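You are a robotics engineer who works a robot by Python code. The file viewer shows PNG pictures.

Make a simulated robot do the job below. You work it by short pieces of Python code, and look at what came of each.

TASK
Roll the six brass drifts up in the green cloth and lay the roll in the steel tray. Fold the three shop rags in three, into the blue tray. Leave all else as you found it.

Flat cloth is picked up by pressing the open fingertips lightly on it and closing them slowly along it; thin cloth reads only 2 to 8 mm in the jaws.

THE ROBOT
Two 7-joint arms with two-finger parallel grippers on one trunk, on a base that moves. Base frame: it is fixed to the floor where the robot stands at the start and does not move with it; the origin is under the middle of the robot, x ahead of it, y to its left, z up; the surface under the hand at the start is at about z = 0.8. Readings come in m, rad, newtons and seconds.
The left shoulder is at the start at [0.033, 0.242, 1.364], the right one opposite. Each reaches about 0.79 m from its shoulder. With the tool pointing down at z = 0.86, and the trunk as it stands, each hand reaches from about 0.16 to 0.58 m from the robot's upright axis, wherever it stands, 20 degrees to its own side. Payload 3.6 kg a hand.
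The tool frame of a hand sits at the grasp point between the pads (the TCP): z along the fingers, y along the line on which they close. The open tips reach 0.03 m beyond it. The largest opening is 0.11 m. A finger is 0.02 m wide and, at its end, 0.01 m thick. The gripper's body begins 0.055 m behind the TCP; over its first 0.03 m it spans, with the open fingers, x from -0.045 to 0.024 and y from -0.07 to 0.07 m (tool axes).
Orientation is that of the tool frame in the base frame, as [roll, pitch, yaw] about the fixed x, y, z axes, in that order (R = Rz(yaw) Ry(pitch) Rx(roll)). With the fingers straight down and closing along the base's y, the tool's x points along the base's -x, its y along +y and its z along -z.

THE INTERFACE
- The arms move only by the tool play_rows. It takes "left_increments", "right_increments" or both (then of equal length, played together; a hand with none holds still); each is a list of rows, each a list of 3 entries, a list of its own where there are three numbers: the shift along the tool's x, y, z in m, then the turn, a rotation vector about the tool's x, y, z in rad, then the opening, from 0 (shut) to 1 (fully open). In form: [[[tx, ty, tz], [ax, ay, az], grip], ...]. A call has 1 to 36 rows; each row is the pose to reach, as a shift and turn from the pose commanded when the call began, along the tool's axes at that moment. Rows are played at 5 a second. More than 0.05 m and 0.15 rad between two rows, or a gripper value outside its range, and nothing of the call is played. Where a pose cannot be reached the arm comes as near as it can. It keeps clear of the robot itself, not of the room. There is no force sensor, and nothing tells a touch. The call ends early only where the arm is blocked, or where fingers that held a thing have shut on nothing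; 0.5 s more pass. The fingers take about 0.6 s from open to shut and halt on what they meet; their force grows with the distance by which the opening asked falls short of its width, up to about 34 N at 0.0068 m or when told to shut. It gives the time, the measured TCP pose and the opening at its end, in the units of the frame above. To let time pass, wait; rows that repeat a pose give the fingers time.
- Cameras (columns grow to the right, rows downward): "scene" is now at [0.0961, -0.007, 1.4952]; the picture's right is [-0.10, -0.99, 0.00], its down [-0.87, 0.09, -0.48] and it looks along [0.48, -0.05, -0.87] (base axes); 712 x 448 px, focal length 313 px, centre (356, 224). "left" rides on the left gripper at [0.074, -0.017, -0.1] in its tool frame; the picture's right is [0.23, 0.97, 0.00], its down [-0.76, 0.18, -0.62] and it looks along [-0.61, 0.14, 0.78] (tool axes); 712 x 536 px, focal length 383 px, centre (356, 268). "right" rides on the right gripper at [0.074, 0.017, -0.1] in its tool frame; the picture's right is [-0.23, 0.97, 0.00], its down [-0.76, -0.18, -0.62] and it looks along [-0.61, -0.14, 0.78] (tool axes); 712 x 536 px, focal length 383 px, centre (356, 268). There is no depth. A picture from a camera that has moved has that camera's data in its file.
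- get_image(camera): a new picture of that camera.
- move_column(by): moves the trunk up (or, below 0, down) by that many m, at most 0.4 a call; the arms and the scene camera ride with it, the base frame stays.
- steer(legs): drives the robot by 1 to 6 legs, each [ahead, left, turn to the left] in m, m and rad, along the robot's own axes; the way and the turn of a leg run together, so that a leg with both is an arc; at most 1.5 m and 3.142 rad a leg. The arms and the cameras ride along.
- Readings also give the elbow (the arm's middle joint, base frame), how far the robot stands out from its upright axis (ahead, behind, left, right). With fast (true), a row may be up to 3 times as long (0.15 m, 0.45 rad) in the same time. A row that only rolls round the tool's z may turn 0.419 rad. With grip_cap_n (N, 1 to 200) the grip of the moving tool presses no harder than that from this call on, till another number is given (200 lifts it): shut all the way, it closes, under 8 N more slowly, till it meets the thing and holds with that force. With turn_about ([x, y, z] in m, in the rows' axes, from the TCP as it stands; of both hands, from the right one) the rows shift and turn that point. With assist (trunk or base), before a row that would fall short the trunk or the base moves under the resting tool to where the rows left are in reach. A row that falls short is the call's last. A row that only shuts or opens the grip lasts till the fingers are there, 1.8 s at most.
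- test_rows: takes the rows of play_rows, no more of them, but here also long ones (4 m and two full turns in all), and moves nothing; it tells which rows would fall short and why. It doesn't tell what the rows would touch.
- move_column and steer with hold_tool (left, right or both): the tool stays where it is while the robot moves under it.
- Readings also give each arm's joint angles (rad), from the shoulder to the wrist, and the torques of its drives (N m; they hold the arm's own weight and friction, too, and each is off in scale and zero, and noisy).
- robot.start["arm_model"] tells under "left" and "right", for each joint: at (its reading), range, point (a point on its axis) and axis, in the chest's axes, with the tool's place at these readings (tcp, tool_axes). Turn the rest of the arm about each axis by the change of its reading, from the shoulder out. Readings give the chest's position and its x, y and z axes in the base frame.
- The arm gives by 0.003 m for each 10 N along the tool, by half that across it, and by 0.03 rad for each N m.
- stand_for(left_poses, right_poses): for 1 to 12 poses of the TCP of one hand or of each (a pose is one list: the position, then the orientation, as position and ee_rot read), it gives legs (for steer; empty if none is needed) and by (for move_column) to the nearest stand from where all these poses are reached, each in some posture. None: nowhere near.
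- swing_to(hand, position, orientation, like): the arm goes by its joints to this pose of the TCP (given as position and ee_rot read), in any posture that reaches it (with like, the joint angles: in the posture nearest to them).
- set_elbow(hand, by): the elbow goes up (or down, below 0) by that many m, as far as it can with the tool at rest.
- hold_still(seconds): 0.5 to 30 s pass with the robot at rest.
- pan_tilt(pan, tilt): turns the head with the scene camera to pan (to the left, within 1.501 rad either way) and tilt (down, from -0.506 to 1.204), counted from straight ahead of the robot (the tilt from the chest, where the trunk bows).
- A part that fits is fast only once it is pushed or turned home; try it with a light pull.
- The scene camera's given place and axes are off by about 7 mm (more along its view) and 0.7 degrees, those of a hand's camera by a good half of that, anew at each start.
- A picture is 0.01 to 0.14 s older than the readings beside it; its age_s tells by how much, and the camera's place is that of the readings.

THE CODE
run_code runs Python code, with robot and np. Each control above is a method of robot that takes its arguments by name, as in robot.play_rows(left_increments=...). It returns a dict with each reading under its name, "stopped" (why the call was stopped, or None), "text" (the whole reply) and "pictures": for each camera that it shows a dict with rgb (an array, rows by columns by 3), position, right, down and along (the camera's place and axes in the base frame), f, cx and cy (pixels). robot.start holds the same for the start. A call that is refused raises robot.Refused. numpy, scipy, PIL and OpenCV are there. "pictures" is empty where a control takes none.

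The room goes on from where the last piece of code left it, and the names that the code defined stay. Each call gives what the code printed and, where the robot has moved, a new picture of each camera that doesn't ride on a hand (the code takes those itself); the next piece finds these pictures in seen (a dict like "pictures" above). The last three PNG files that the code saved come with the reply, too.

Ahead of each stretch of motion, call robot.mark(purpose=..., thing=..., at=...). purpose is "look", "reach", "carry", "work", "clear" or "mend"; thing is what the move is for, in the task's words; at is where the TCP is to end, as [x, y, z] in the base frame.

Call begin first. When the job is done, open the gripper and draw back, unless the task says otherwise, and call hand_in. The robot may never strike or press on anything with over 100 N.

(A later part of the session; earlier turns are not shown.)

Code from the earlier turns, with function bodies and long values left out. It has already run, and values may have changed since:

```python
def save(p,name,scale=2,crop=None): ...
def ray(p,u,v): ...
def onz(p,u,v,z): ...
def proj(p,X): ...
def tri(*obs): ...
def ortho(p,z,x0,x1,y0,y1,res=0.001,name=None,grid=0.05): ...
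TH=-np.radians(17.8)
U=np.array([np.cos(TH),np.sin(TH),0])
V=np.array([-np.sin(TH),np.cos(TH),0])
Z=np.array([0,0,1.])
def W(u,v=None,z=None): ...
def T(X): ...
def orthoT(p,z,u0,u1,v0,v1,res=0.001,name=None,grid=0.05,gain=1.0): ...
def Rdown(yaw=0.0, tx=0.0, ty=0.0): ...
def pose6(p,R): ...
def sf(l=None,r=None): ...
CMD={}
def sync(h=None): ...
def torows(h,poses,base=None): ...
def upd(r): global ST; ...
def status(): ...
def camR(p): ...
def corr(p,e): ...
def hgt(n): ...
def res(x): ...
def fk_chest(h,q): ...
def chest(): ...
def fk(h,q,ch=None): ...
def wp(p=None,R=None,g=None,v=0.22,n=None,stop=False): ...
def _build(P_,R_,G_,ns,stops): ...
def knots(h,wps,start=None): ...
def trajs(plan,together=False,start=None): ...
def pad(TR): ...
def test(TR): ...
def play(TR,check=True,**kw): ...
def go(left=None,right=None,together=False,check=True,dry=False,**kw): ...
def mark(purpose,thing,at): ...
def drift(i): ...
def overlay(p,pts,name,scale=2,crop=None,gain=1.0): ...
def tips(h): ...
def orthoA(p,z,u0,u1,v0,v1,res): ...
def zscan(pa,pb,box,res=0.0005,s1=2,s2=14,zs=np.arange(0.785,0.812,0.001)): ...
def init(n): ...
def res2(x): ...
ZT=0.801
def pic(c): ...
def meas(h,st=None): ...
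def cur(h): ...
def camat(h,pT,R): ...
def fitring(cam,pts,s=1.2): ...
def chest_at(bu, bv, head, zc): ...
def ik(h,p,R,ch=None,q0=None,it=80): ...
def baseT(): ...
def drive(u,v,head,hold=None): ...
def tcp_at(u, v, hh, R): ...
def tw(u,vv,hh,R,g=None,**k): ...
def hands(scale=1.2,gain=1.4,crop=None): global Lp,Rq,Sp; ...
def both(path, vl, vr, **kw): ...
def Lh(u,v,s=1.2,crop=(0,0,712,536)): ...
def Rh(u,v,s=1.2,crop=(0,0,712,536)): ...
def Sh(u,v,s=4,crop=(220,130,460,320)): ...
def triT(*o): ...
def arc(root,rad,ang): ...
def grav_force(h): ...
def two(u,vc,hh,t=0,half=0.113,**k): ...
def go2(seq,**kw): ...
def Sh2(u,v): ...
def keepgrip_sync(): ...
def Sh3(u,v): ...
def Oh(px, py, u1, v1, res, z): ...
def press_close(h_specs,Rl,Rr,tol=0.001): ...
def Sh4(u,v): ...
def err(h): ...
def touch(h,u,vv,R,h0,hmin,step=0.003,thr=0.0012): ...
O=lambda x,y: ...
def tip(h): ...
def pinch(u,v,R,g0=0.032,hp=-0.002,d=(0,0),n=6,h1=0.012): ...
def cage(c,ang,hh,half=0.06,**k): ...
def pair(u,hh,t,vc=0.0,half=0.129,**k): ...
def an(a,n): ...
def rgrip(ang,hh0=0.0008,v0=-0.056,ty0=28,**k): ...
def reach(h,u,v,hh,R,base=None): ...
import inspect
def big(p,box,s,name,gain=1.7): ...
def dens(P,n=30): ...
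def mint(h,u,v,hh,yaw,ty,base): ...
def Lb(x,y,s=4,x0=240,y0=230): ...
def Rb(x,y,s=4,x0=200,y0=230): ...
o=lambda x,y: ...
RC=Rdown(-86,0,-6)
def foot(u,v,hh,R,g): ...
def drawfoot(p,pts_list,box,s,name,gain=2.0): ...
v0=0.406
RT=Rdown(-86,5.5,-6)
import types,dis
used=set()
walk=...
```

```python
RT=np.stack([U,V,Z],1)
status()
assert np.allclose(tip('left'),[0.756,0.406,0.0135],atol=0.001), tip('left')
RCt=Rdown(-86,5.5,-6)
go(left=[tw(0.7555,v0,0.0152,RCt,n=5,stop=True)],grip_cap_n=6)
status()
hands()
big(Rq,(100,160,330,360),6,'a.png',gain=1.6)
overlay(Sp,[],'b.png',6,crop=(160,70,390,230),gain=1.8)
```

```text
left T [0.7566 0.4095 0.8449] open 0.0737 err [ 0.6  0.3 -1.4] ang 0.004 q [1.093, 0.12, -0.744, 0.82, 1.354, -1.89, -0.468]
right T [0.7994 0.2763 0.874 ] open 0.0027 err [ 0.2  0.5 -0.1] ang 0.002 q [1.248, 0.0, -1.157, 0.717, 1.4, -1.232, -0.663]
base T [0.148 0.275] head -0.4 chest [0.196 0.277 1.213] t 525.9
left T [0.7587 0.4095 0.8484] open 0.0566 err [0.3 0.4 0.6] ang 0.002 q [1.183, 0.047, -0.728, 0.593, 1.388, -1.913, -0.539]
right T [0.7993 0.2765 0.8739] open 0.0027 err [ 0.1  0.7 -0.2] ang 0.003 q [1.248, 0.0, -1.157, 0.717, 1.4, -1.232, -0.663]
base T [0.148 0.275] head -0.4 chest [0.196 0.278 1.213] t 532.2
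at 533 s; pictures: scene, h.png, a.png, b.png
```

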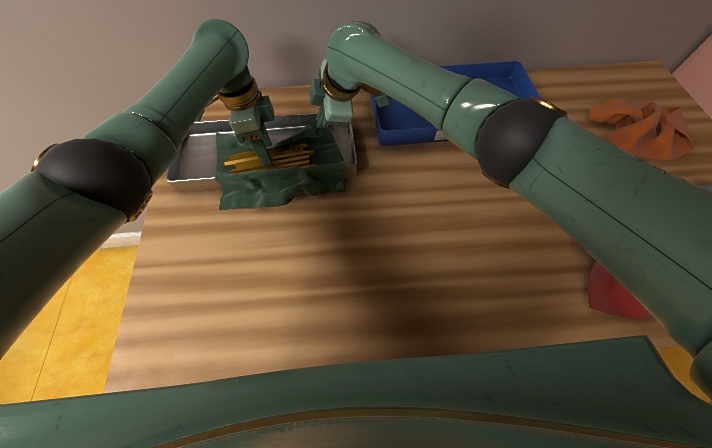

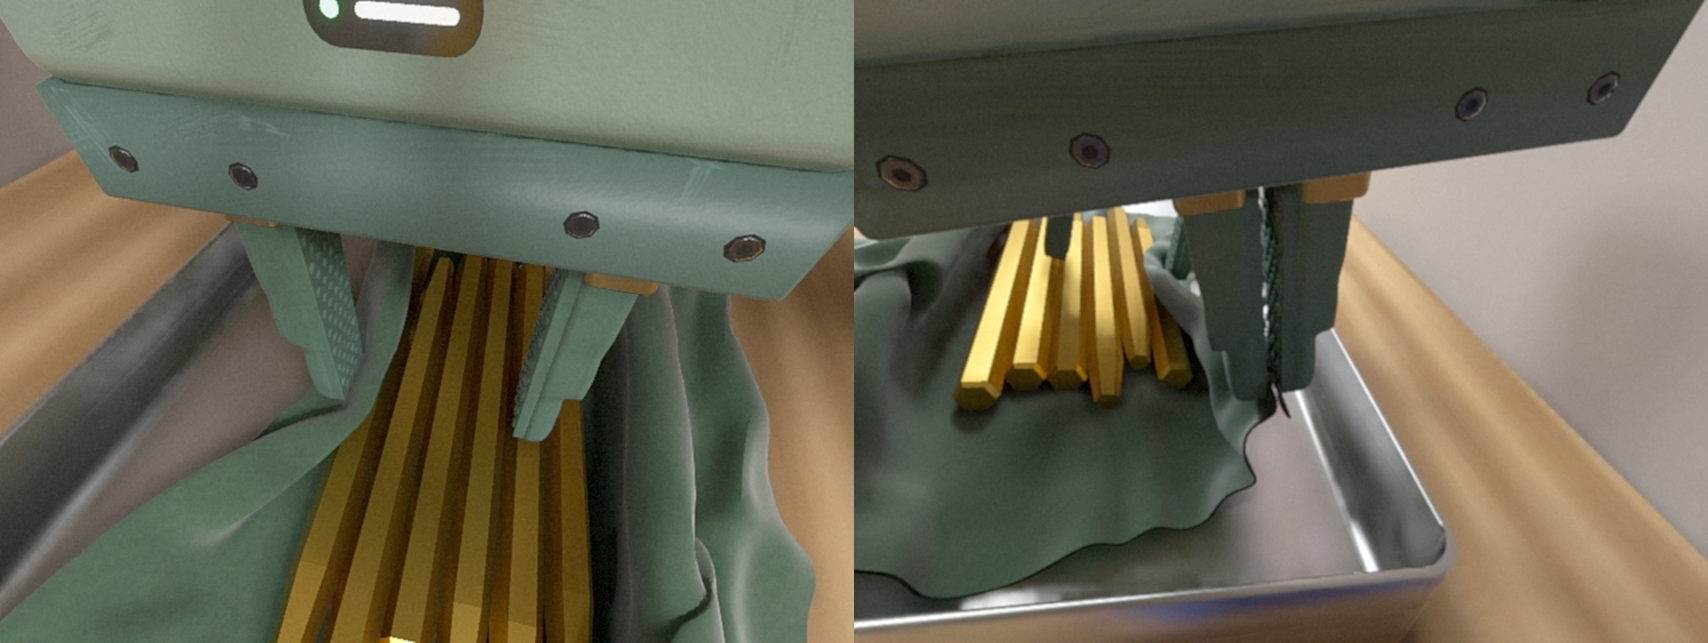

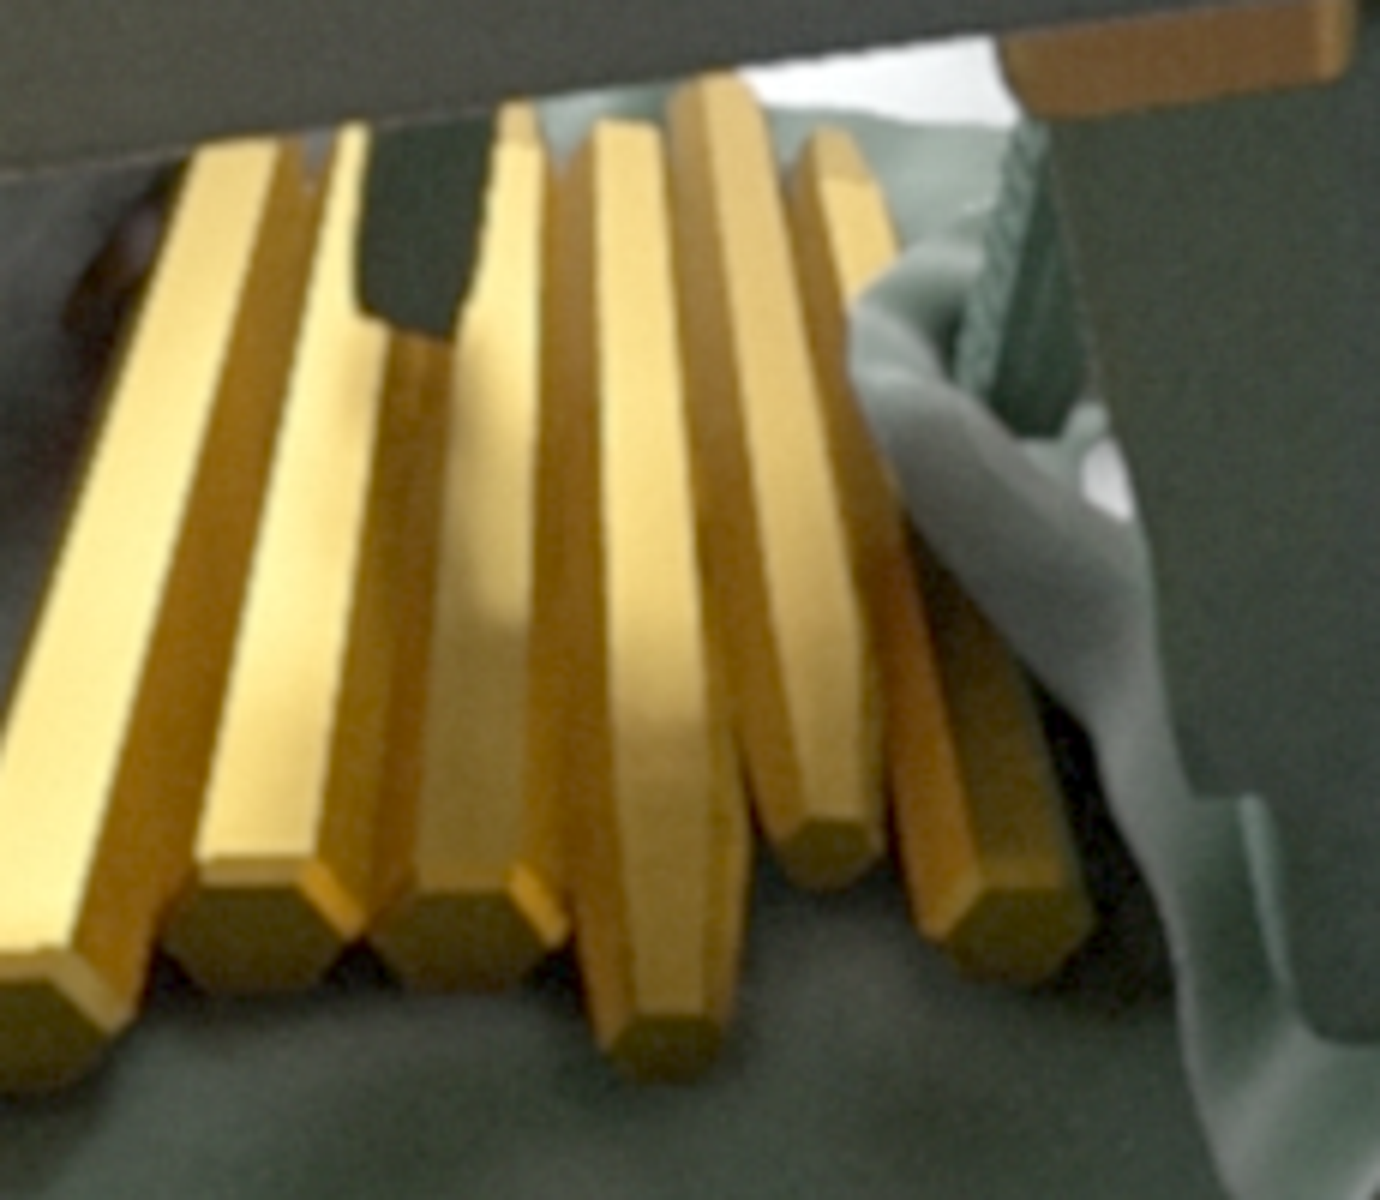

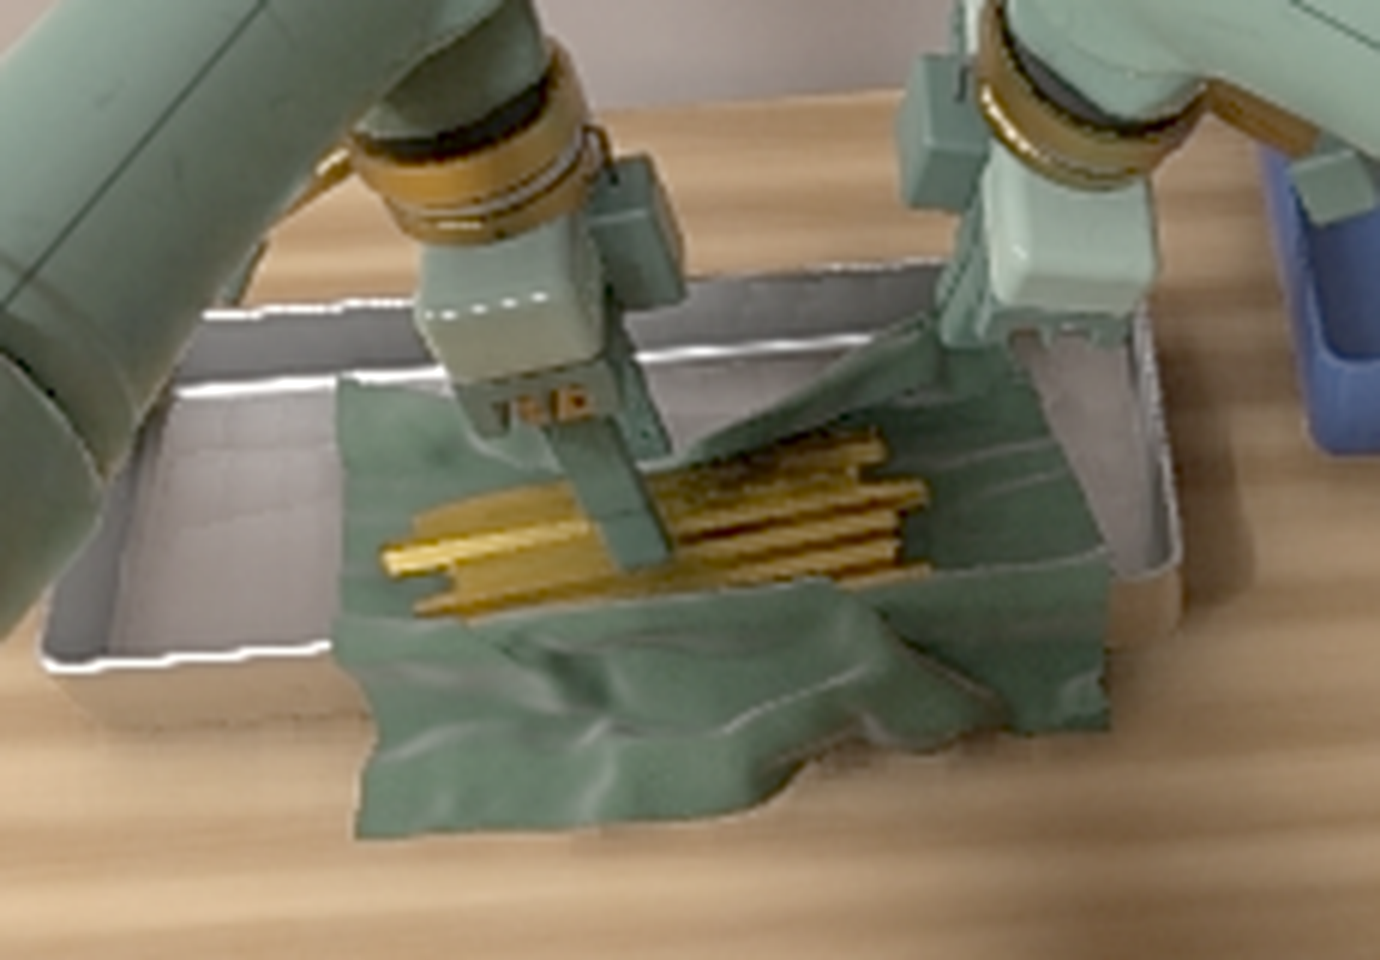

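```python
mark('mend','brass drifts',[0.755,0.53,0.88])
CMD['left'][2]=0.06/0.11
RP=Rdown(-86,0,-3)
go(left=[tw(0.757,v0,0.022,RC,g=0.06,n=2),tw(0.757,0.415,0.05,RC,g=0.055,v=0.12),tw(0.755,0.48,0.06,RP,g=0.02,v=0.15),tw(0.753,0.528,0.045,RP,g=0.0,v=0.12,stop=True)],grip_cap_n=200)
hands()
orthoT(Sp,ZT+0.012,0.60,0.87,0.2,0.62,res=0.0003,name='b.png',grid=0.02,gain=1.8)
orthoT(Lp,ZT+0.011,0.66,0.86,0.40,0.60,res=0.0002,name='a.png',grid=0.01,gain=1.8)
```

```text
at 536 s; pictures: scene, h.png, b.png, a.png
```

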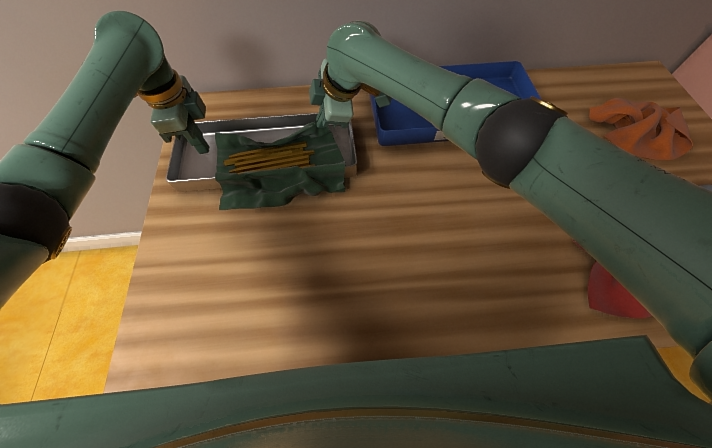

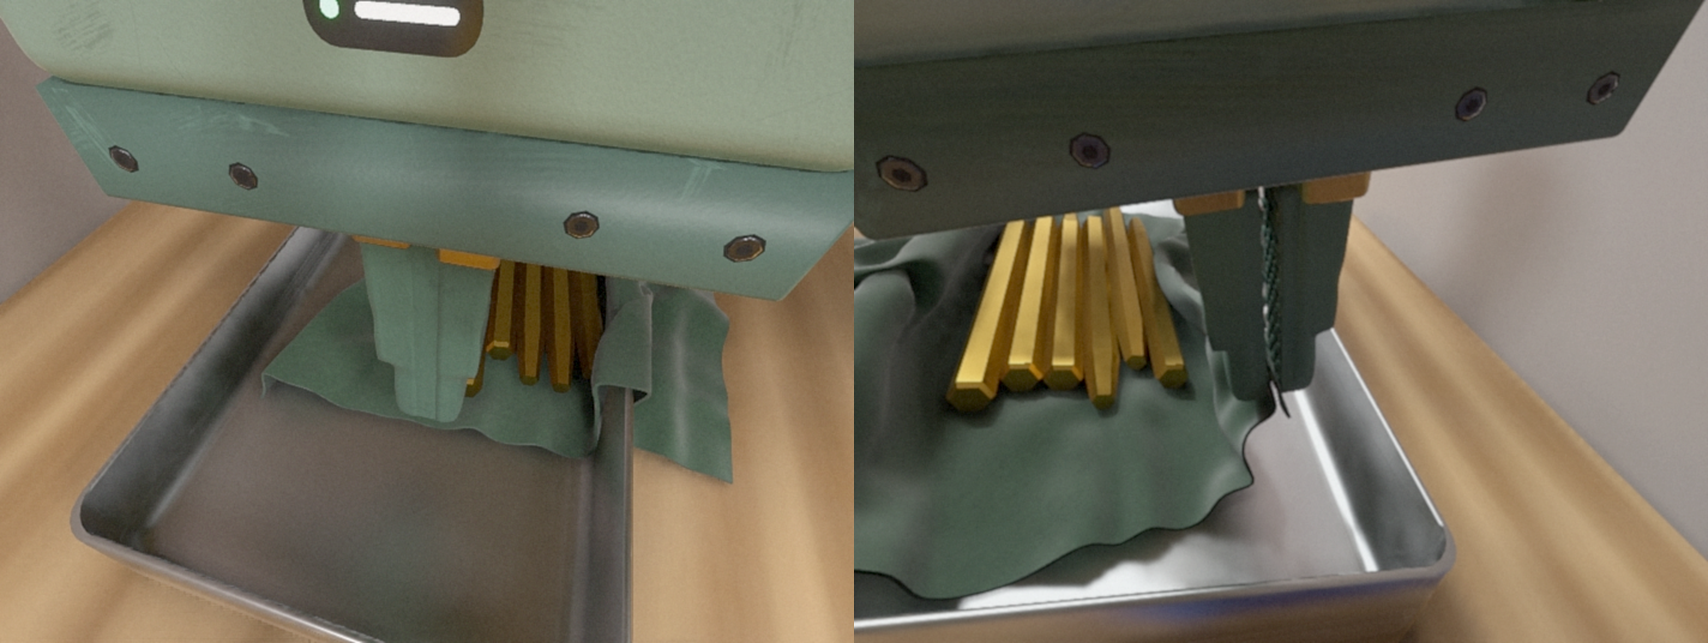

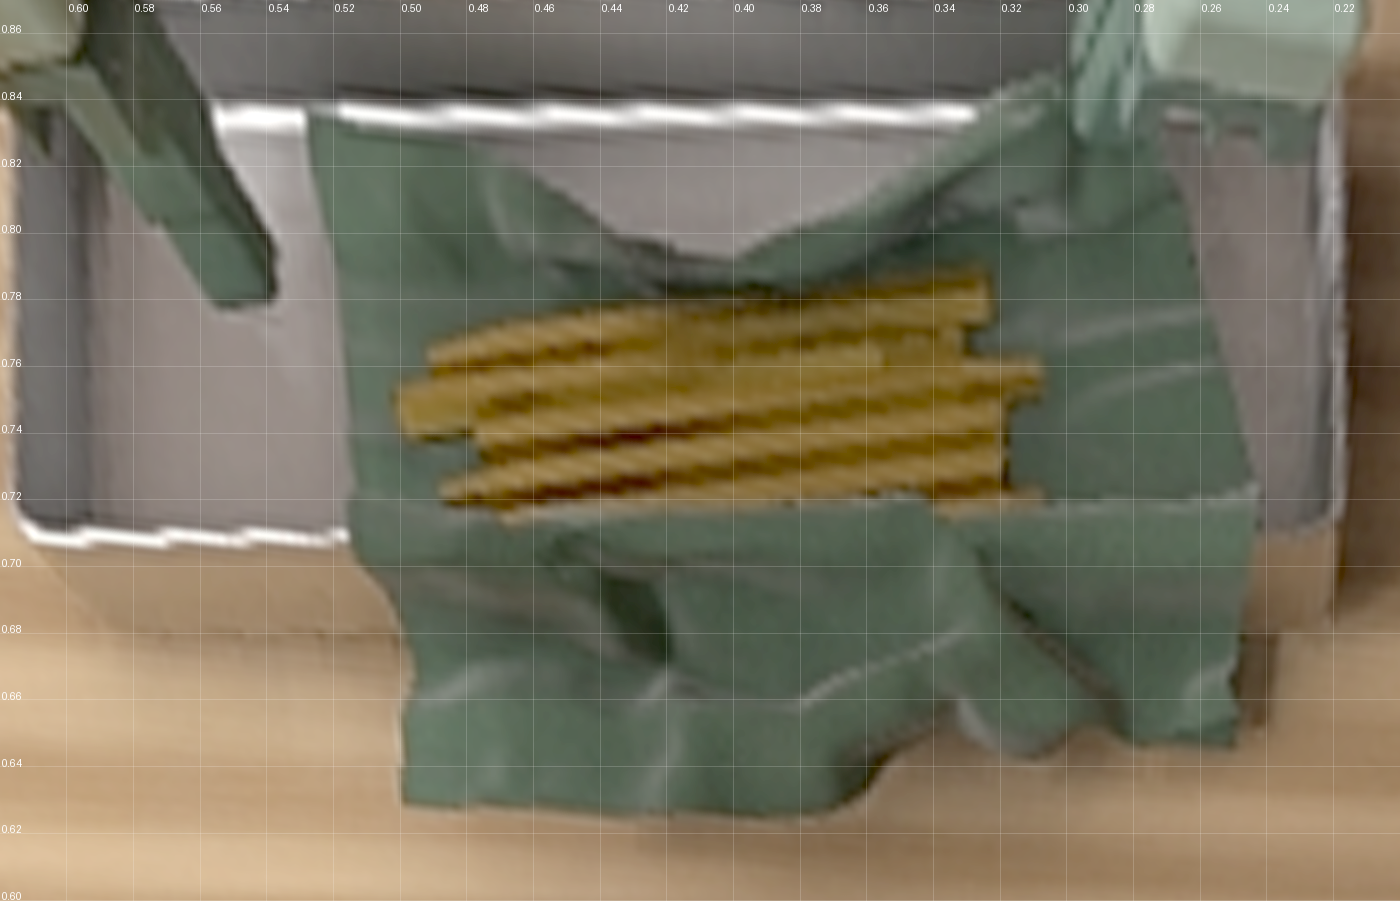

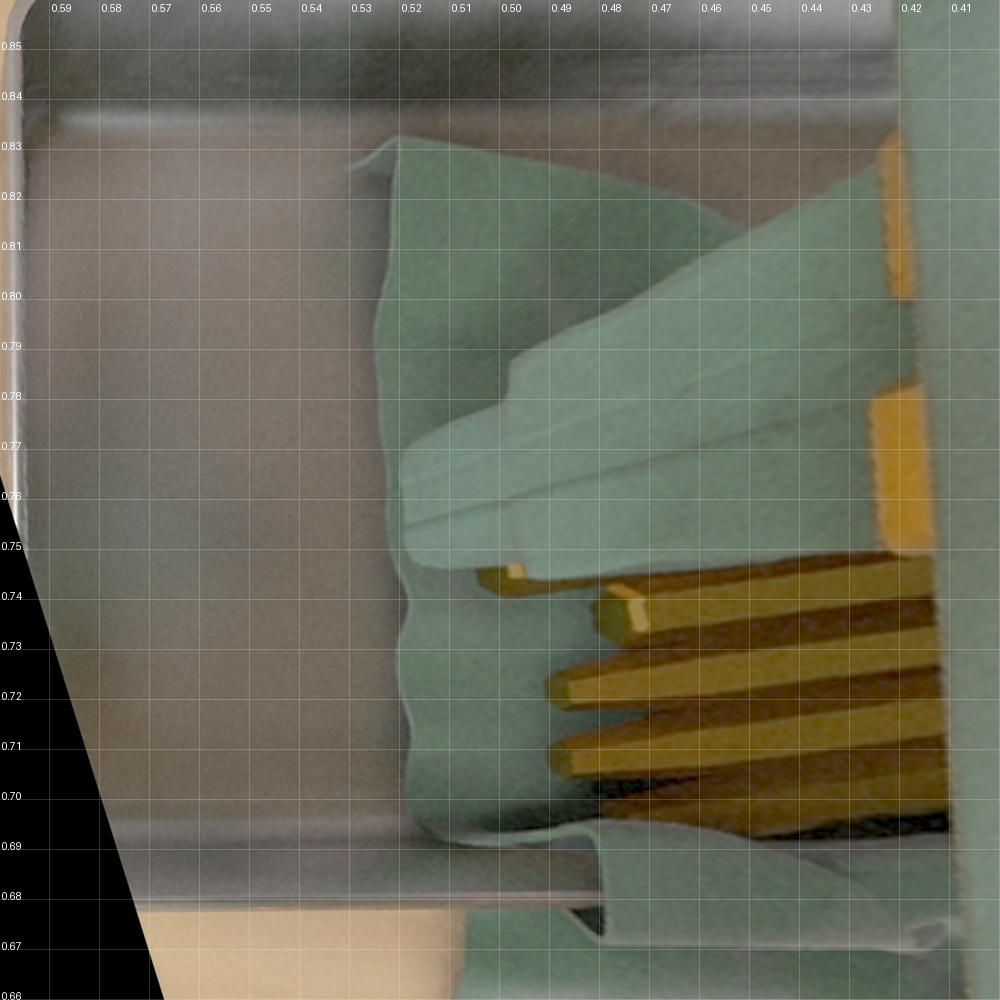

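```python
RP=Rdown(-84,0,0); RK=Rdown(-5,-13,0)
print(reach('left',0.818,0.505,0.005,RK)[:2])
mark('mend','brass drifts',[0.758,0.486,0.84])
go(left=[tw(0.7545,0.520,0.014,RP,v=0.08),tw(0.7545,0.516,0.0085,RP,n=2),tw(0.758,0.4855,0.008,RP,v=0.04,stop=True),tw(0.759,0.492,0.03,RP,v=0.1),tw(0.79,0.50,0.055,Rdown(-45,-7,0),g=0.015,v=0.12),tw(0.812,0.503,0.04,RK,g=0.028,v=0.1,stop=True)])
status()
hands()
orthoT(Sp,ZT+0.012,0.60,0.87,0.2,0.62,res=0.0003,name='b.png',grid=0.02,gain=1.8)
drawfoot(Lp,[(foot(0.818,0.503,0.003,RK,0.028),'red')],(150,190,600,520),3,'a.png')
```

```text
(array([ 1.10075863,  0.18928401, -0.63322377,  0.69932226,  1.02221838,
       -1.57139683,  0.62324389]), np.float64(4.786362706875152e-05))
left T [0.8058 0.5034 0.8734] open 0.0281 err [ 0.6  0.4 -0. ] ang 0.004 q [1.077, 0.244, -0.62, 0.906, 1.11, -1.761, 0.763]
right T [0.7993 0.2762 0.874 ] open 0.0027 err [ 0.1  0.5 -0.1] ang 0.002 q [1.25, 0.0, -1.157, 0.717, 1.4, -1.234, -0.661]
base T [0.148 0.275] head -0.4 chest [0.196 0.277 1.213] t 540.4
at 540 s; pictures: scene, h.png, b.png, a.png
```

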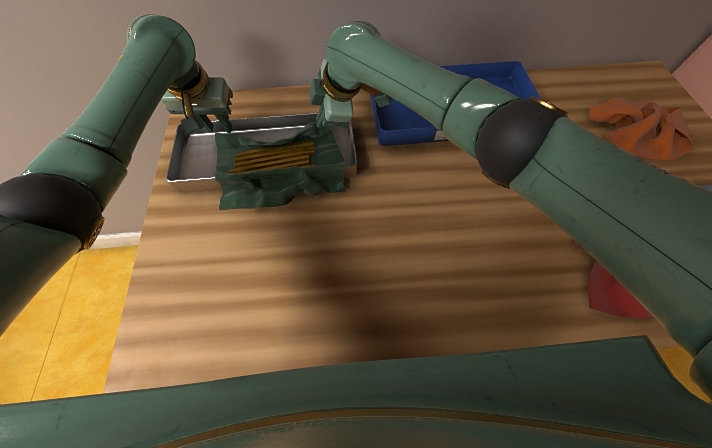

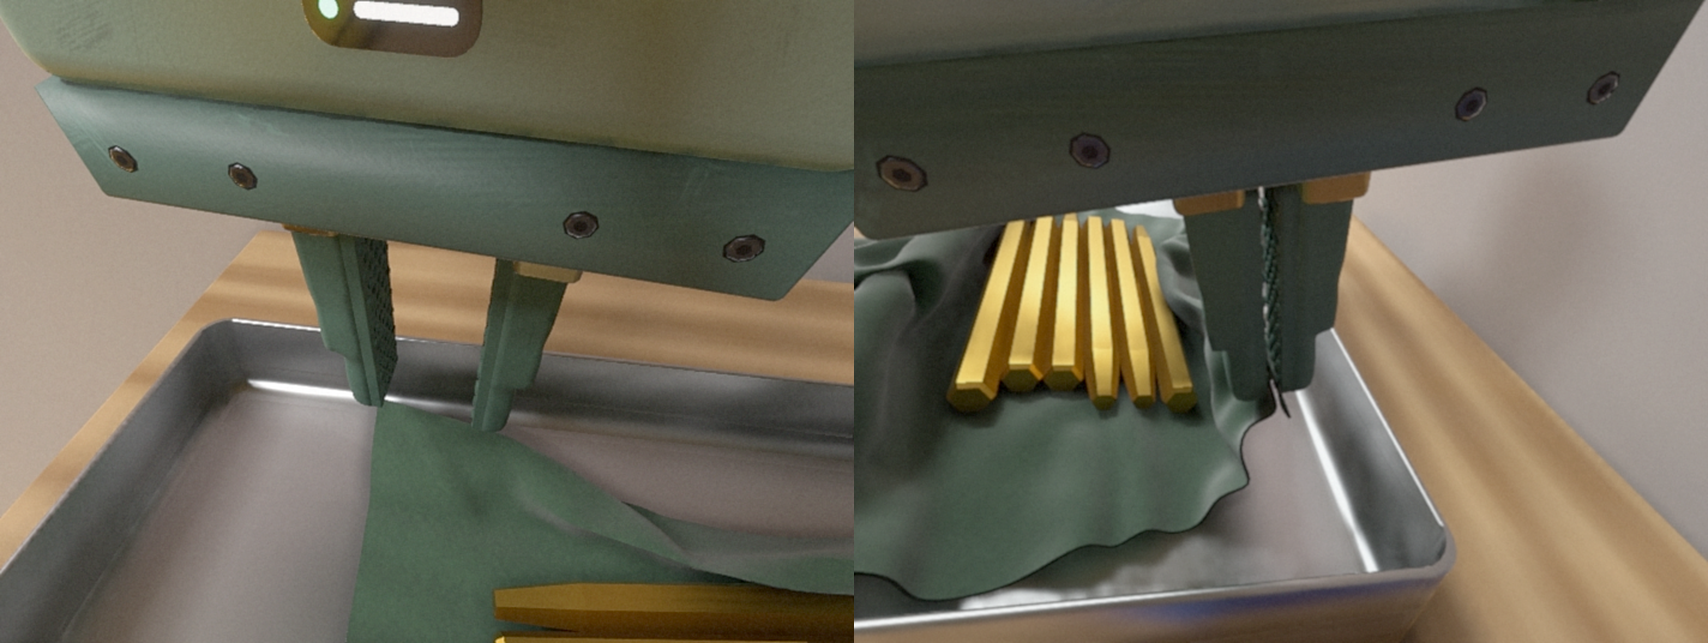

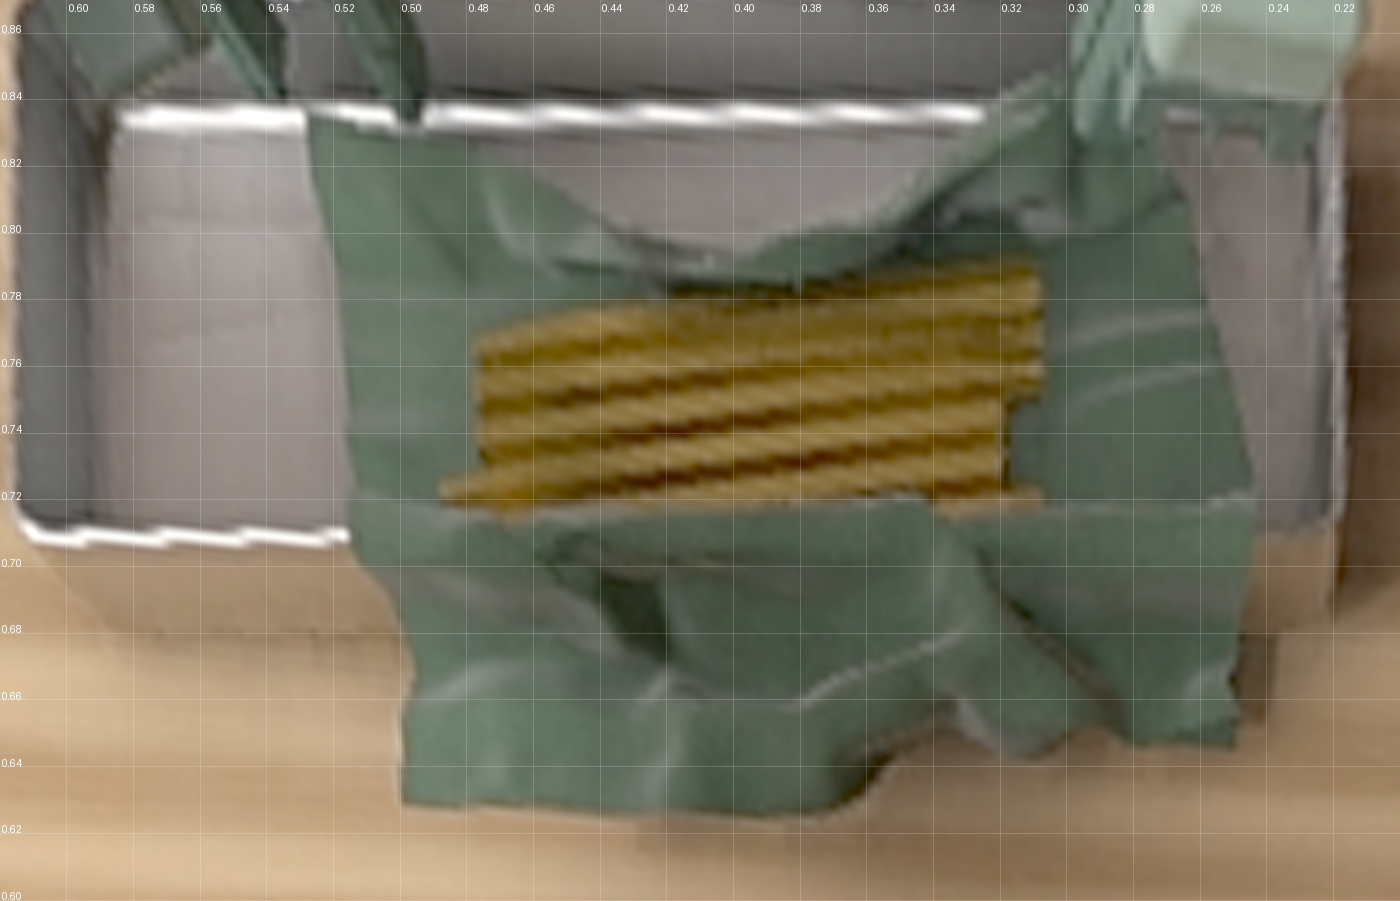

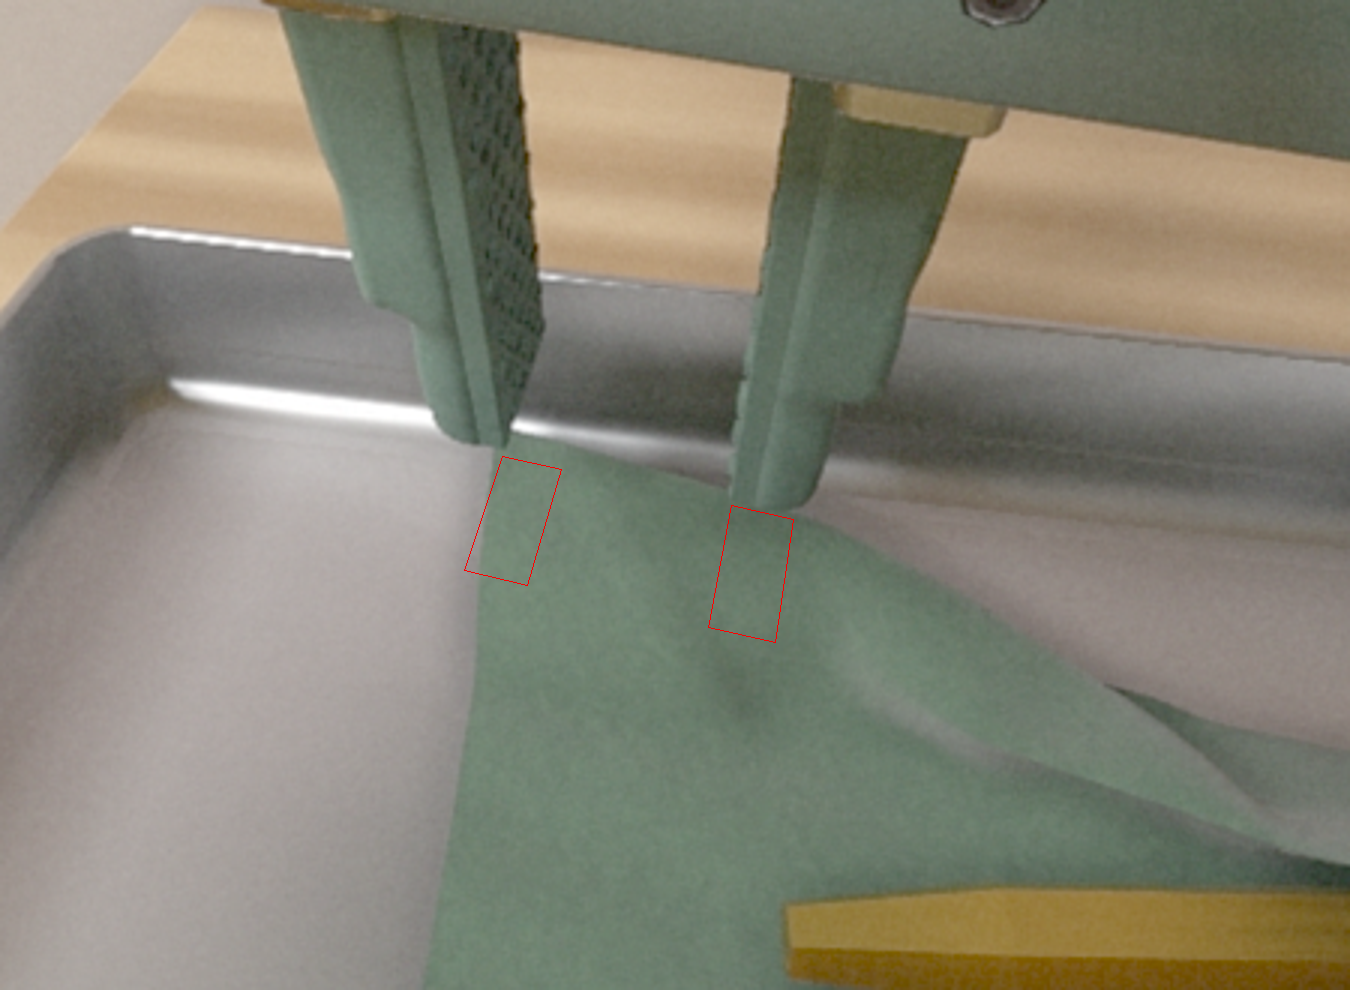

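```python
mark('mend','green cloth',[0.815,0.503,0.838])
go(left=pinch(0.820,0.503,RK,g0=0.026,hp=0.003,n=5,h1=0.018)+[tw(0.808,0.503,0.028,RK,v=0.06,stop=True)])
status()
hands()
orthoT(Sp,ZT+0.012,0.60,0.87,0.2,0.62,res=0.0003,name='b.png',grid=0.02,gain=1.8)
```

```text
left T [0.8016 0.5037 0.8615] open 0.002 err [0.3 0.7 0.1] ang 0.003 q [1.051, 0.246, -0.616, 0.915, 1.089, -1.737, 0.752]
right T [0.7995 0.2762 0.8737] open 0.0027 err [ 0.3  0.5 -0.4] ang 0.002 q [1.248, 0.0, -1.157, 0.716, 1.4, -1.232, -0.663]
base T [0.148 0.275] head -0.4 chest [0.196 0.277 1.213] t 544.6
at 545 s; pictures: scene, h.png, b.png
```

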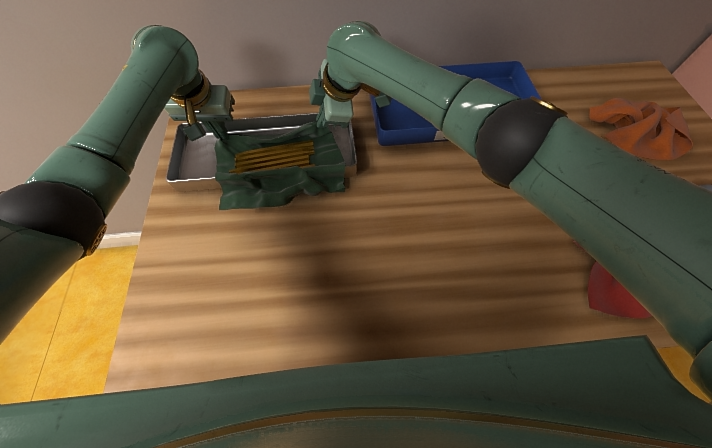

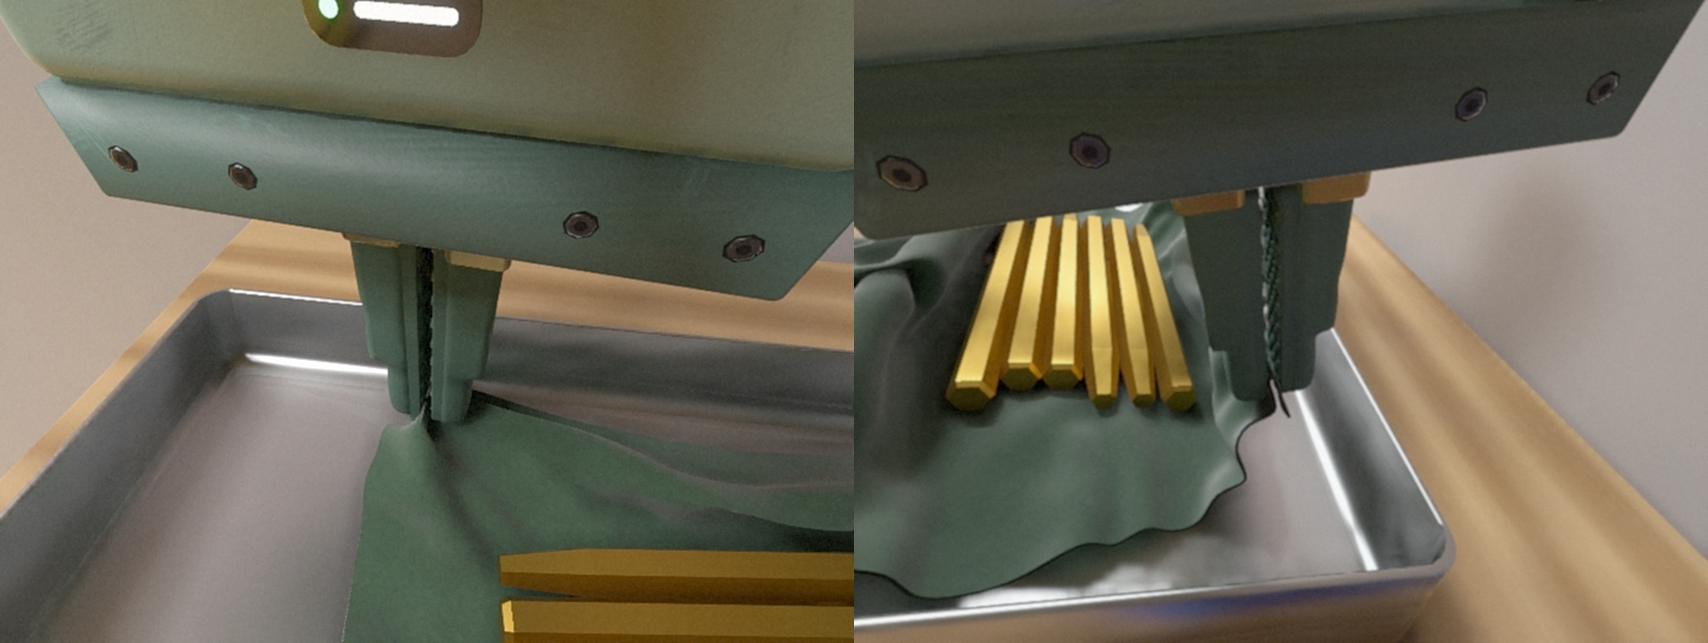

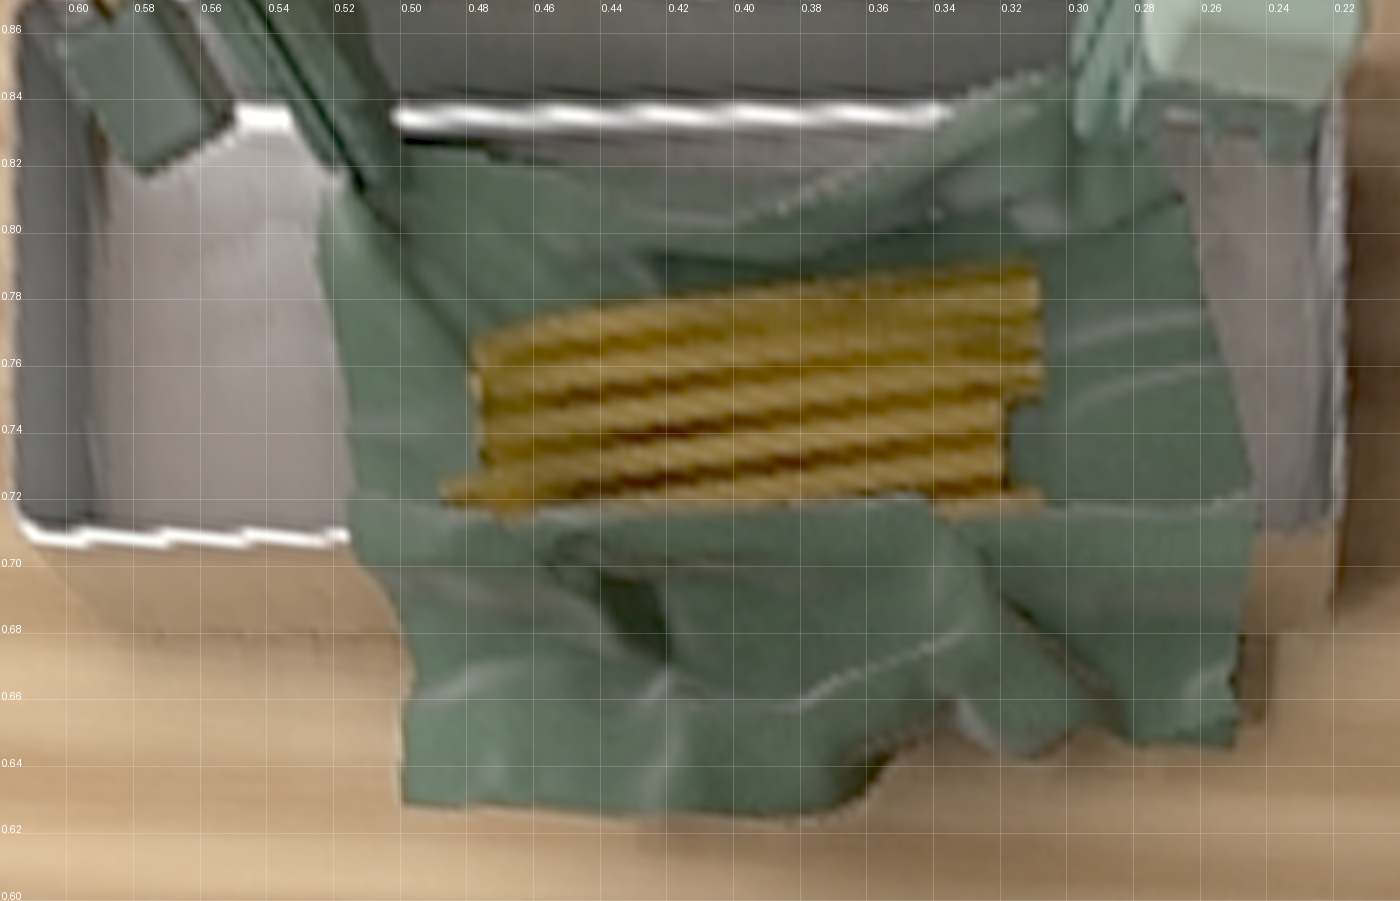

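```python
mark('work','green cloth',[0.765,0.503,0.9])
RK=Rdown(-5,-10,0); RF=Rdown(92,-13,15)
go2([(tw(0.790,0.503,0.048,RK,v=0.05),tw(0.80,0.281,0.062,RF,v=0.05)),(tw(0.768,0.502,0.066,RK,v=0.03,stop=True),tw(0.778,0.28,0.08,RF,v=0.03,stop=True))])
status()
hands()
overlay(Sp,[],'b.png',6,crop=(160,70,390,230),gain=1.8)
```

```text
left T [0.764  0.5023 0.8987] open 0.002 err [ 1.2  0.3 -0.5] ang 0.004 q [0.979, 0.304, -0.557, 1.203, 1.269, -2.084, 0.998]
right T [0.7712 0.2721 0.9132] open 0.0027 err [-0.3 -0.2  0.5] ang 0.003 q [1.293, 0.086, -1.194, 0.951, 1.518, -1.485, -0.436]
base T [0.148 0.275] head -0.4 chest [0.196 0.277 1.214] t 547.3
at 548 s; pictures: scene, h.png, b.png
```

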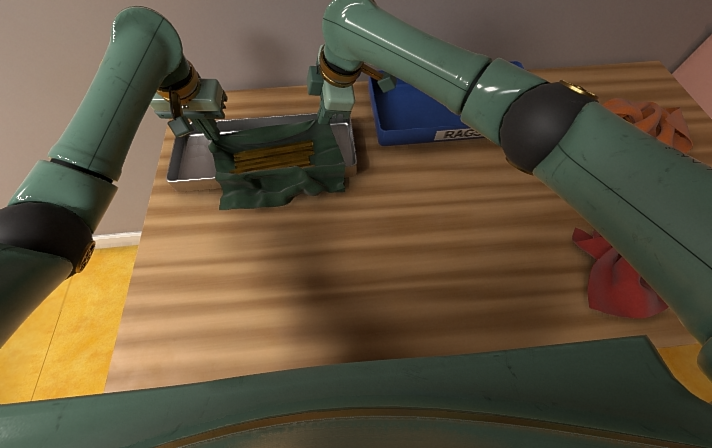

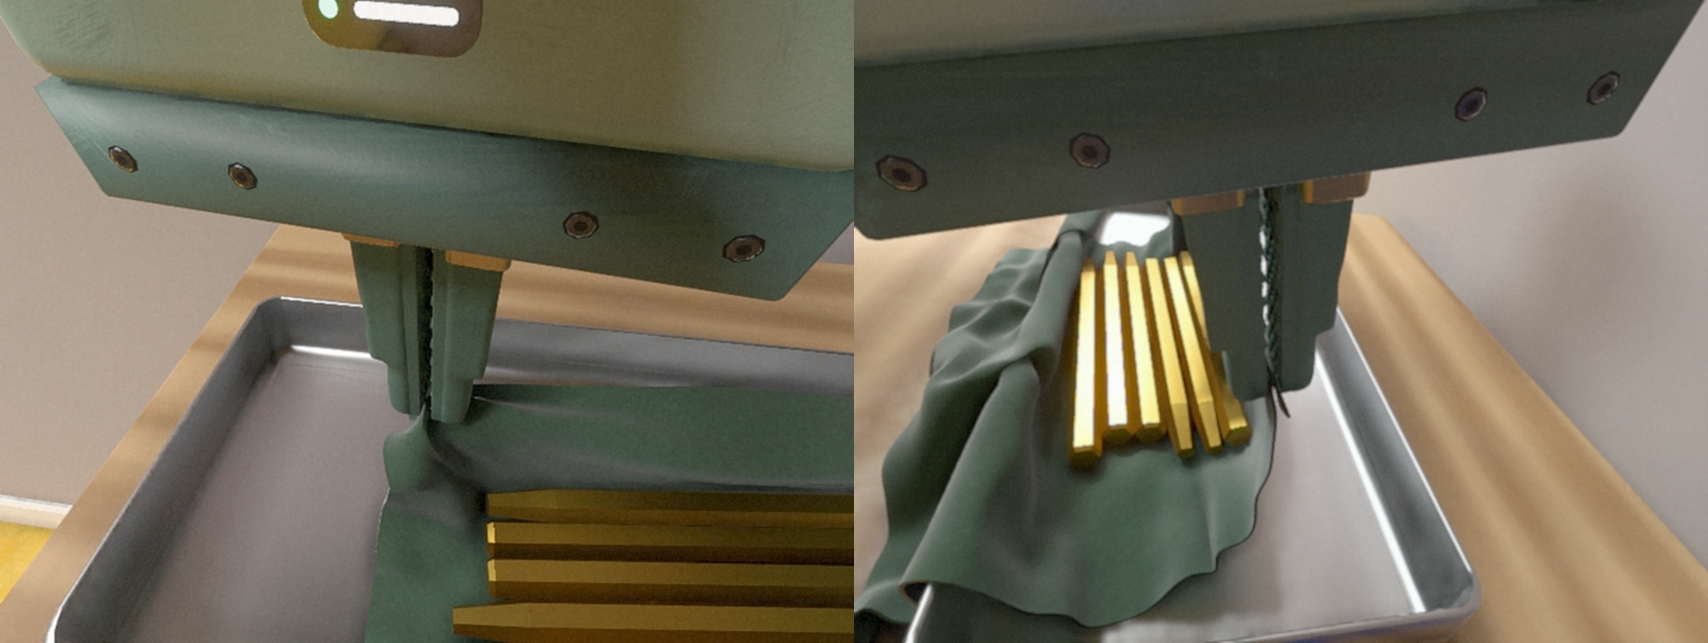

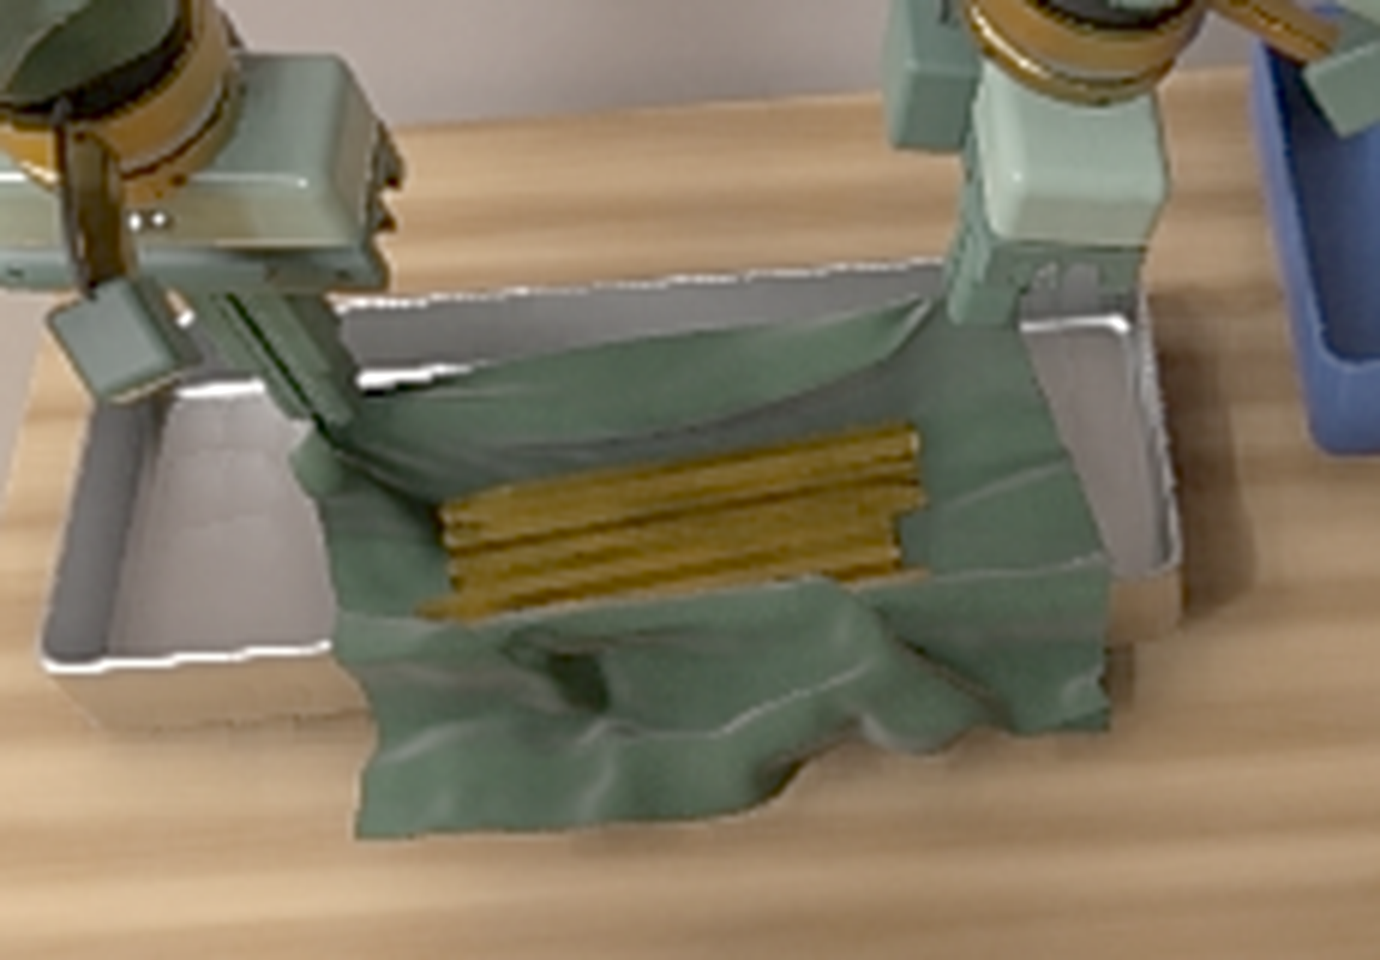

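```python
RK=Rdown(-5,-6,0); RF=Rdown(92,-9,13)
go2([(tw(0.742,0.501,0.079,RK,v=0.025,stop=True),tw(0.748,0.279,0.094,RF,v=0.025,stop=True))])
status()
hands()
overlay(Sp,[],'b.png',6,crop=(160,70,390,230),gain=1.8)
```

```text
left T [0.7393 0.5015 0.9111] open 0.002 err [ 0.4  0.5 -0.7] ang 0.007 q [0.953, 0.326, -0.538, 1.306, 1.424, -2.279, 1.155]
right T [0.7436 0.2721 0.9274] open 0.0027 err [ 0.1 -0.1  0.4] ang 0.004 q [1.307, 0.124, -1.211, 1.082, 1.607, -1.639, -0.274]
base T [0.148 0.275] head -0.4 chest [0.196 0.277 1.214] t 549.7
at 550 s; pictures: scene, h.png, b.png
```

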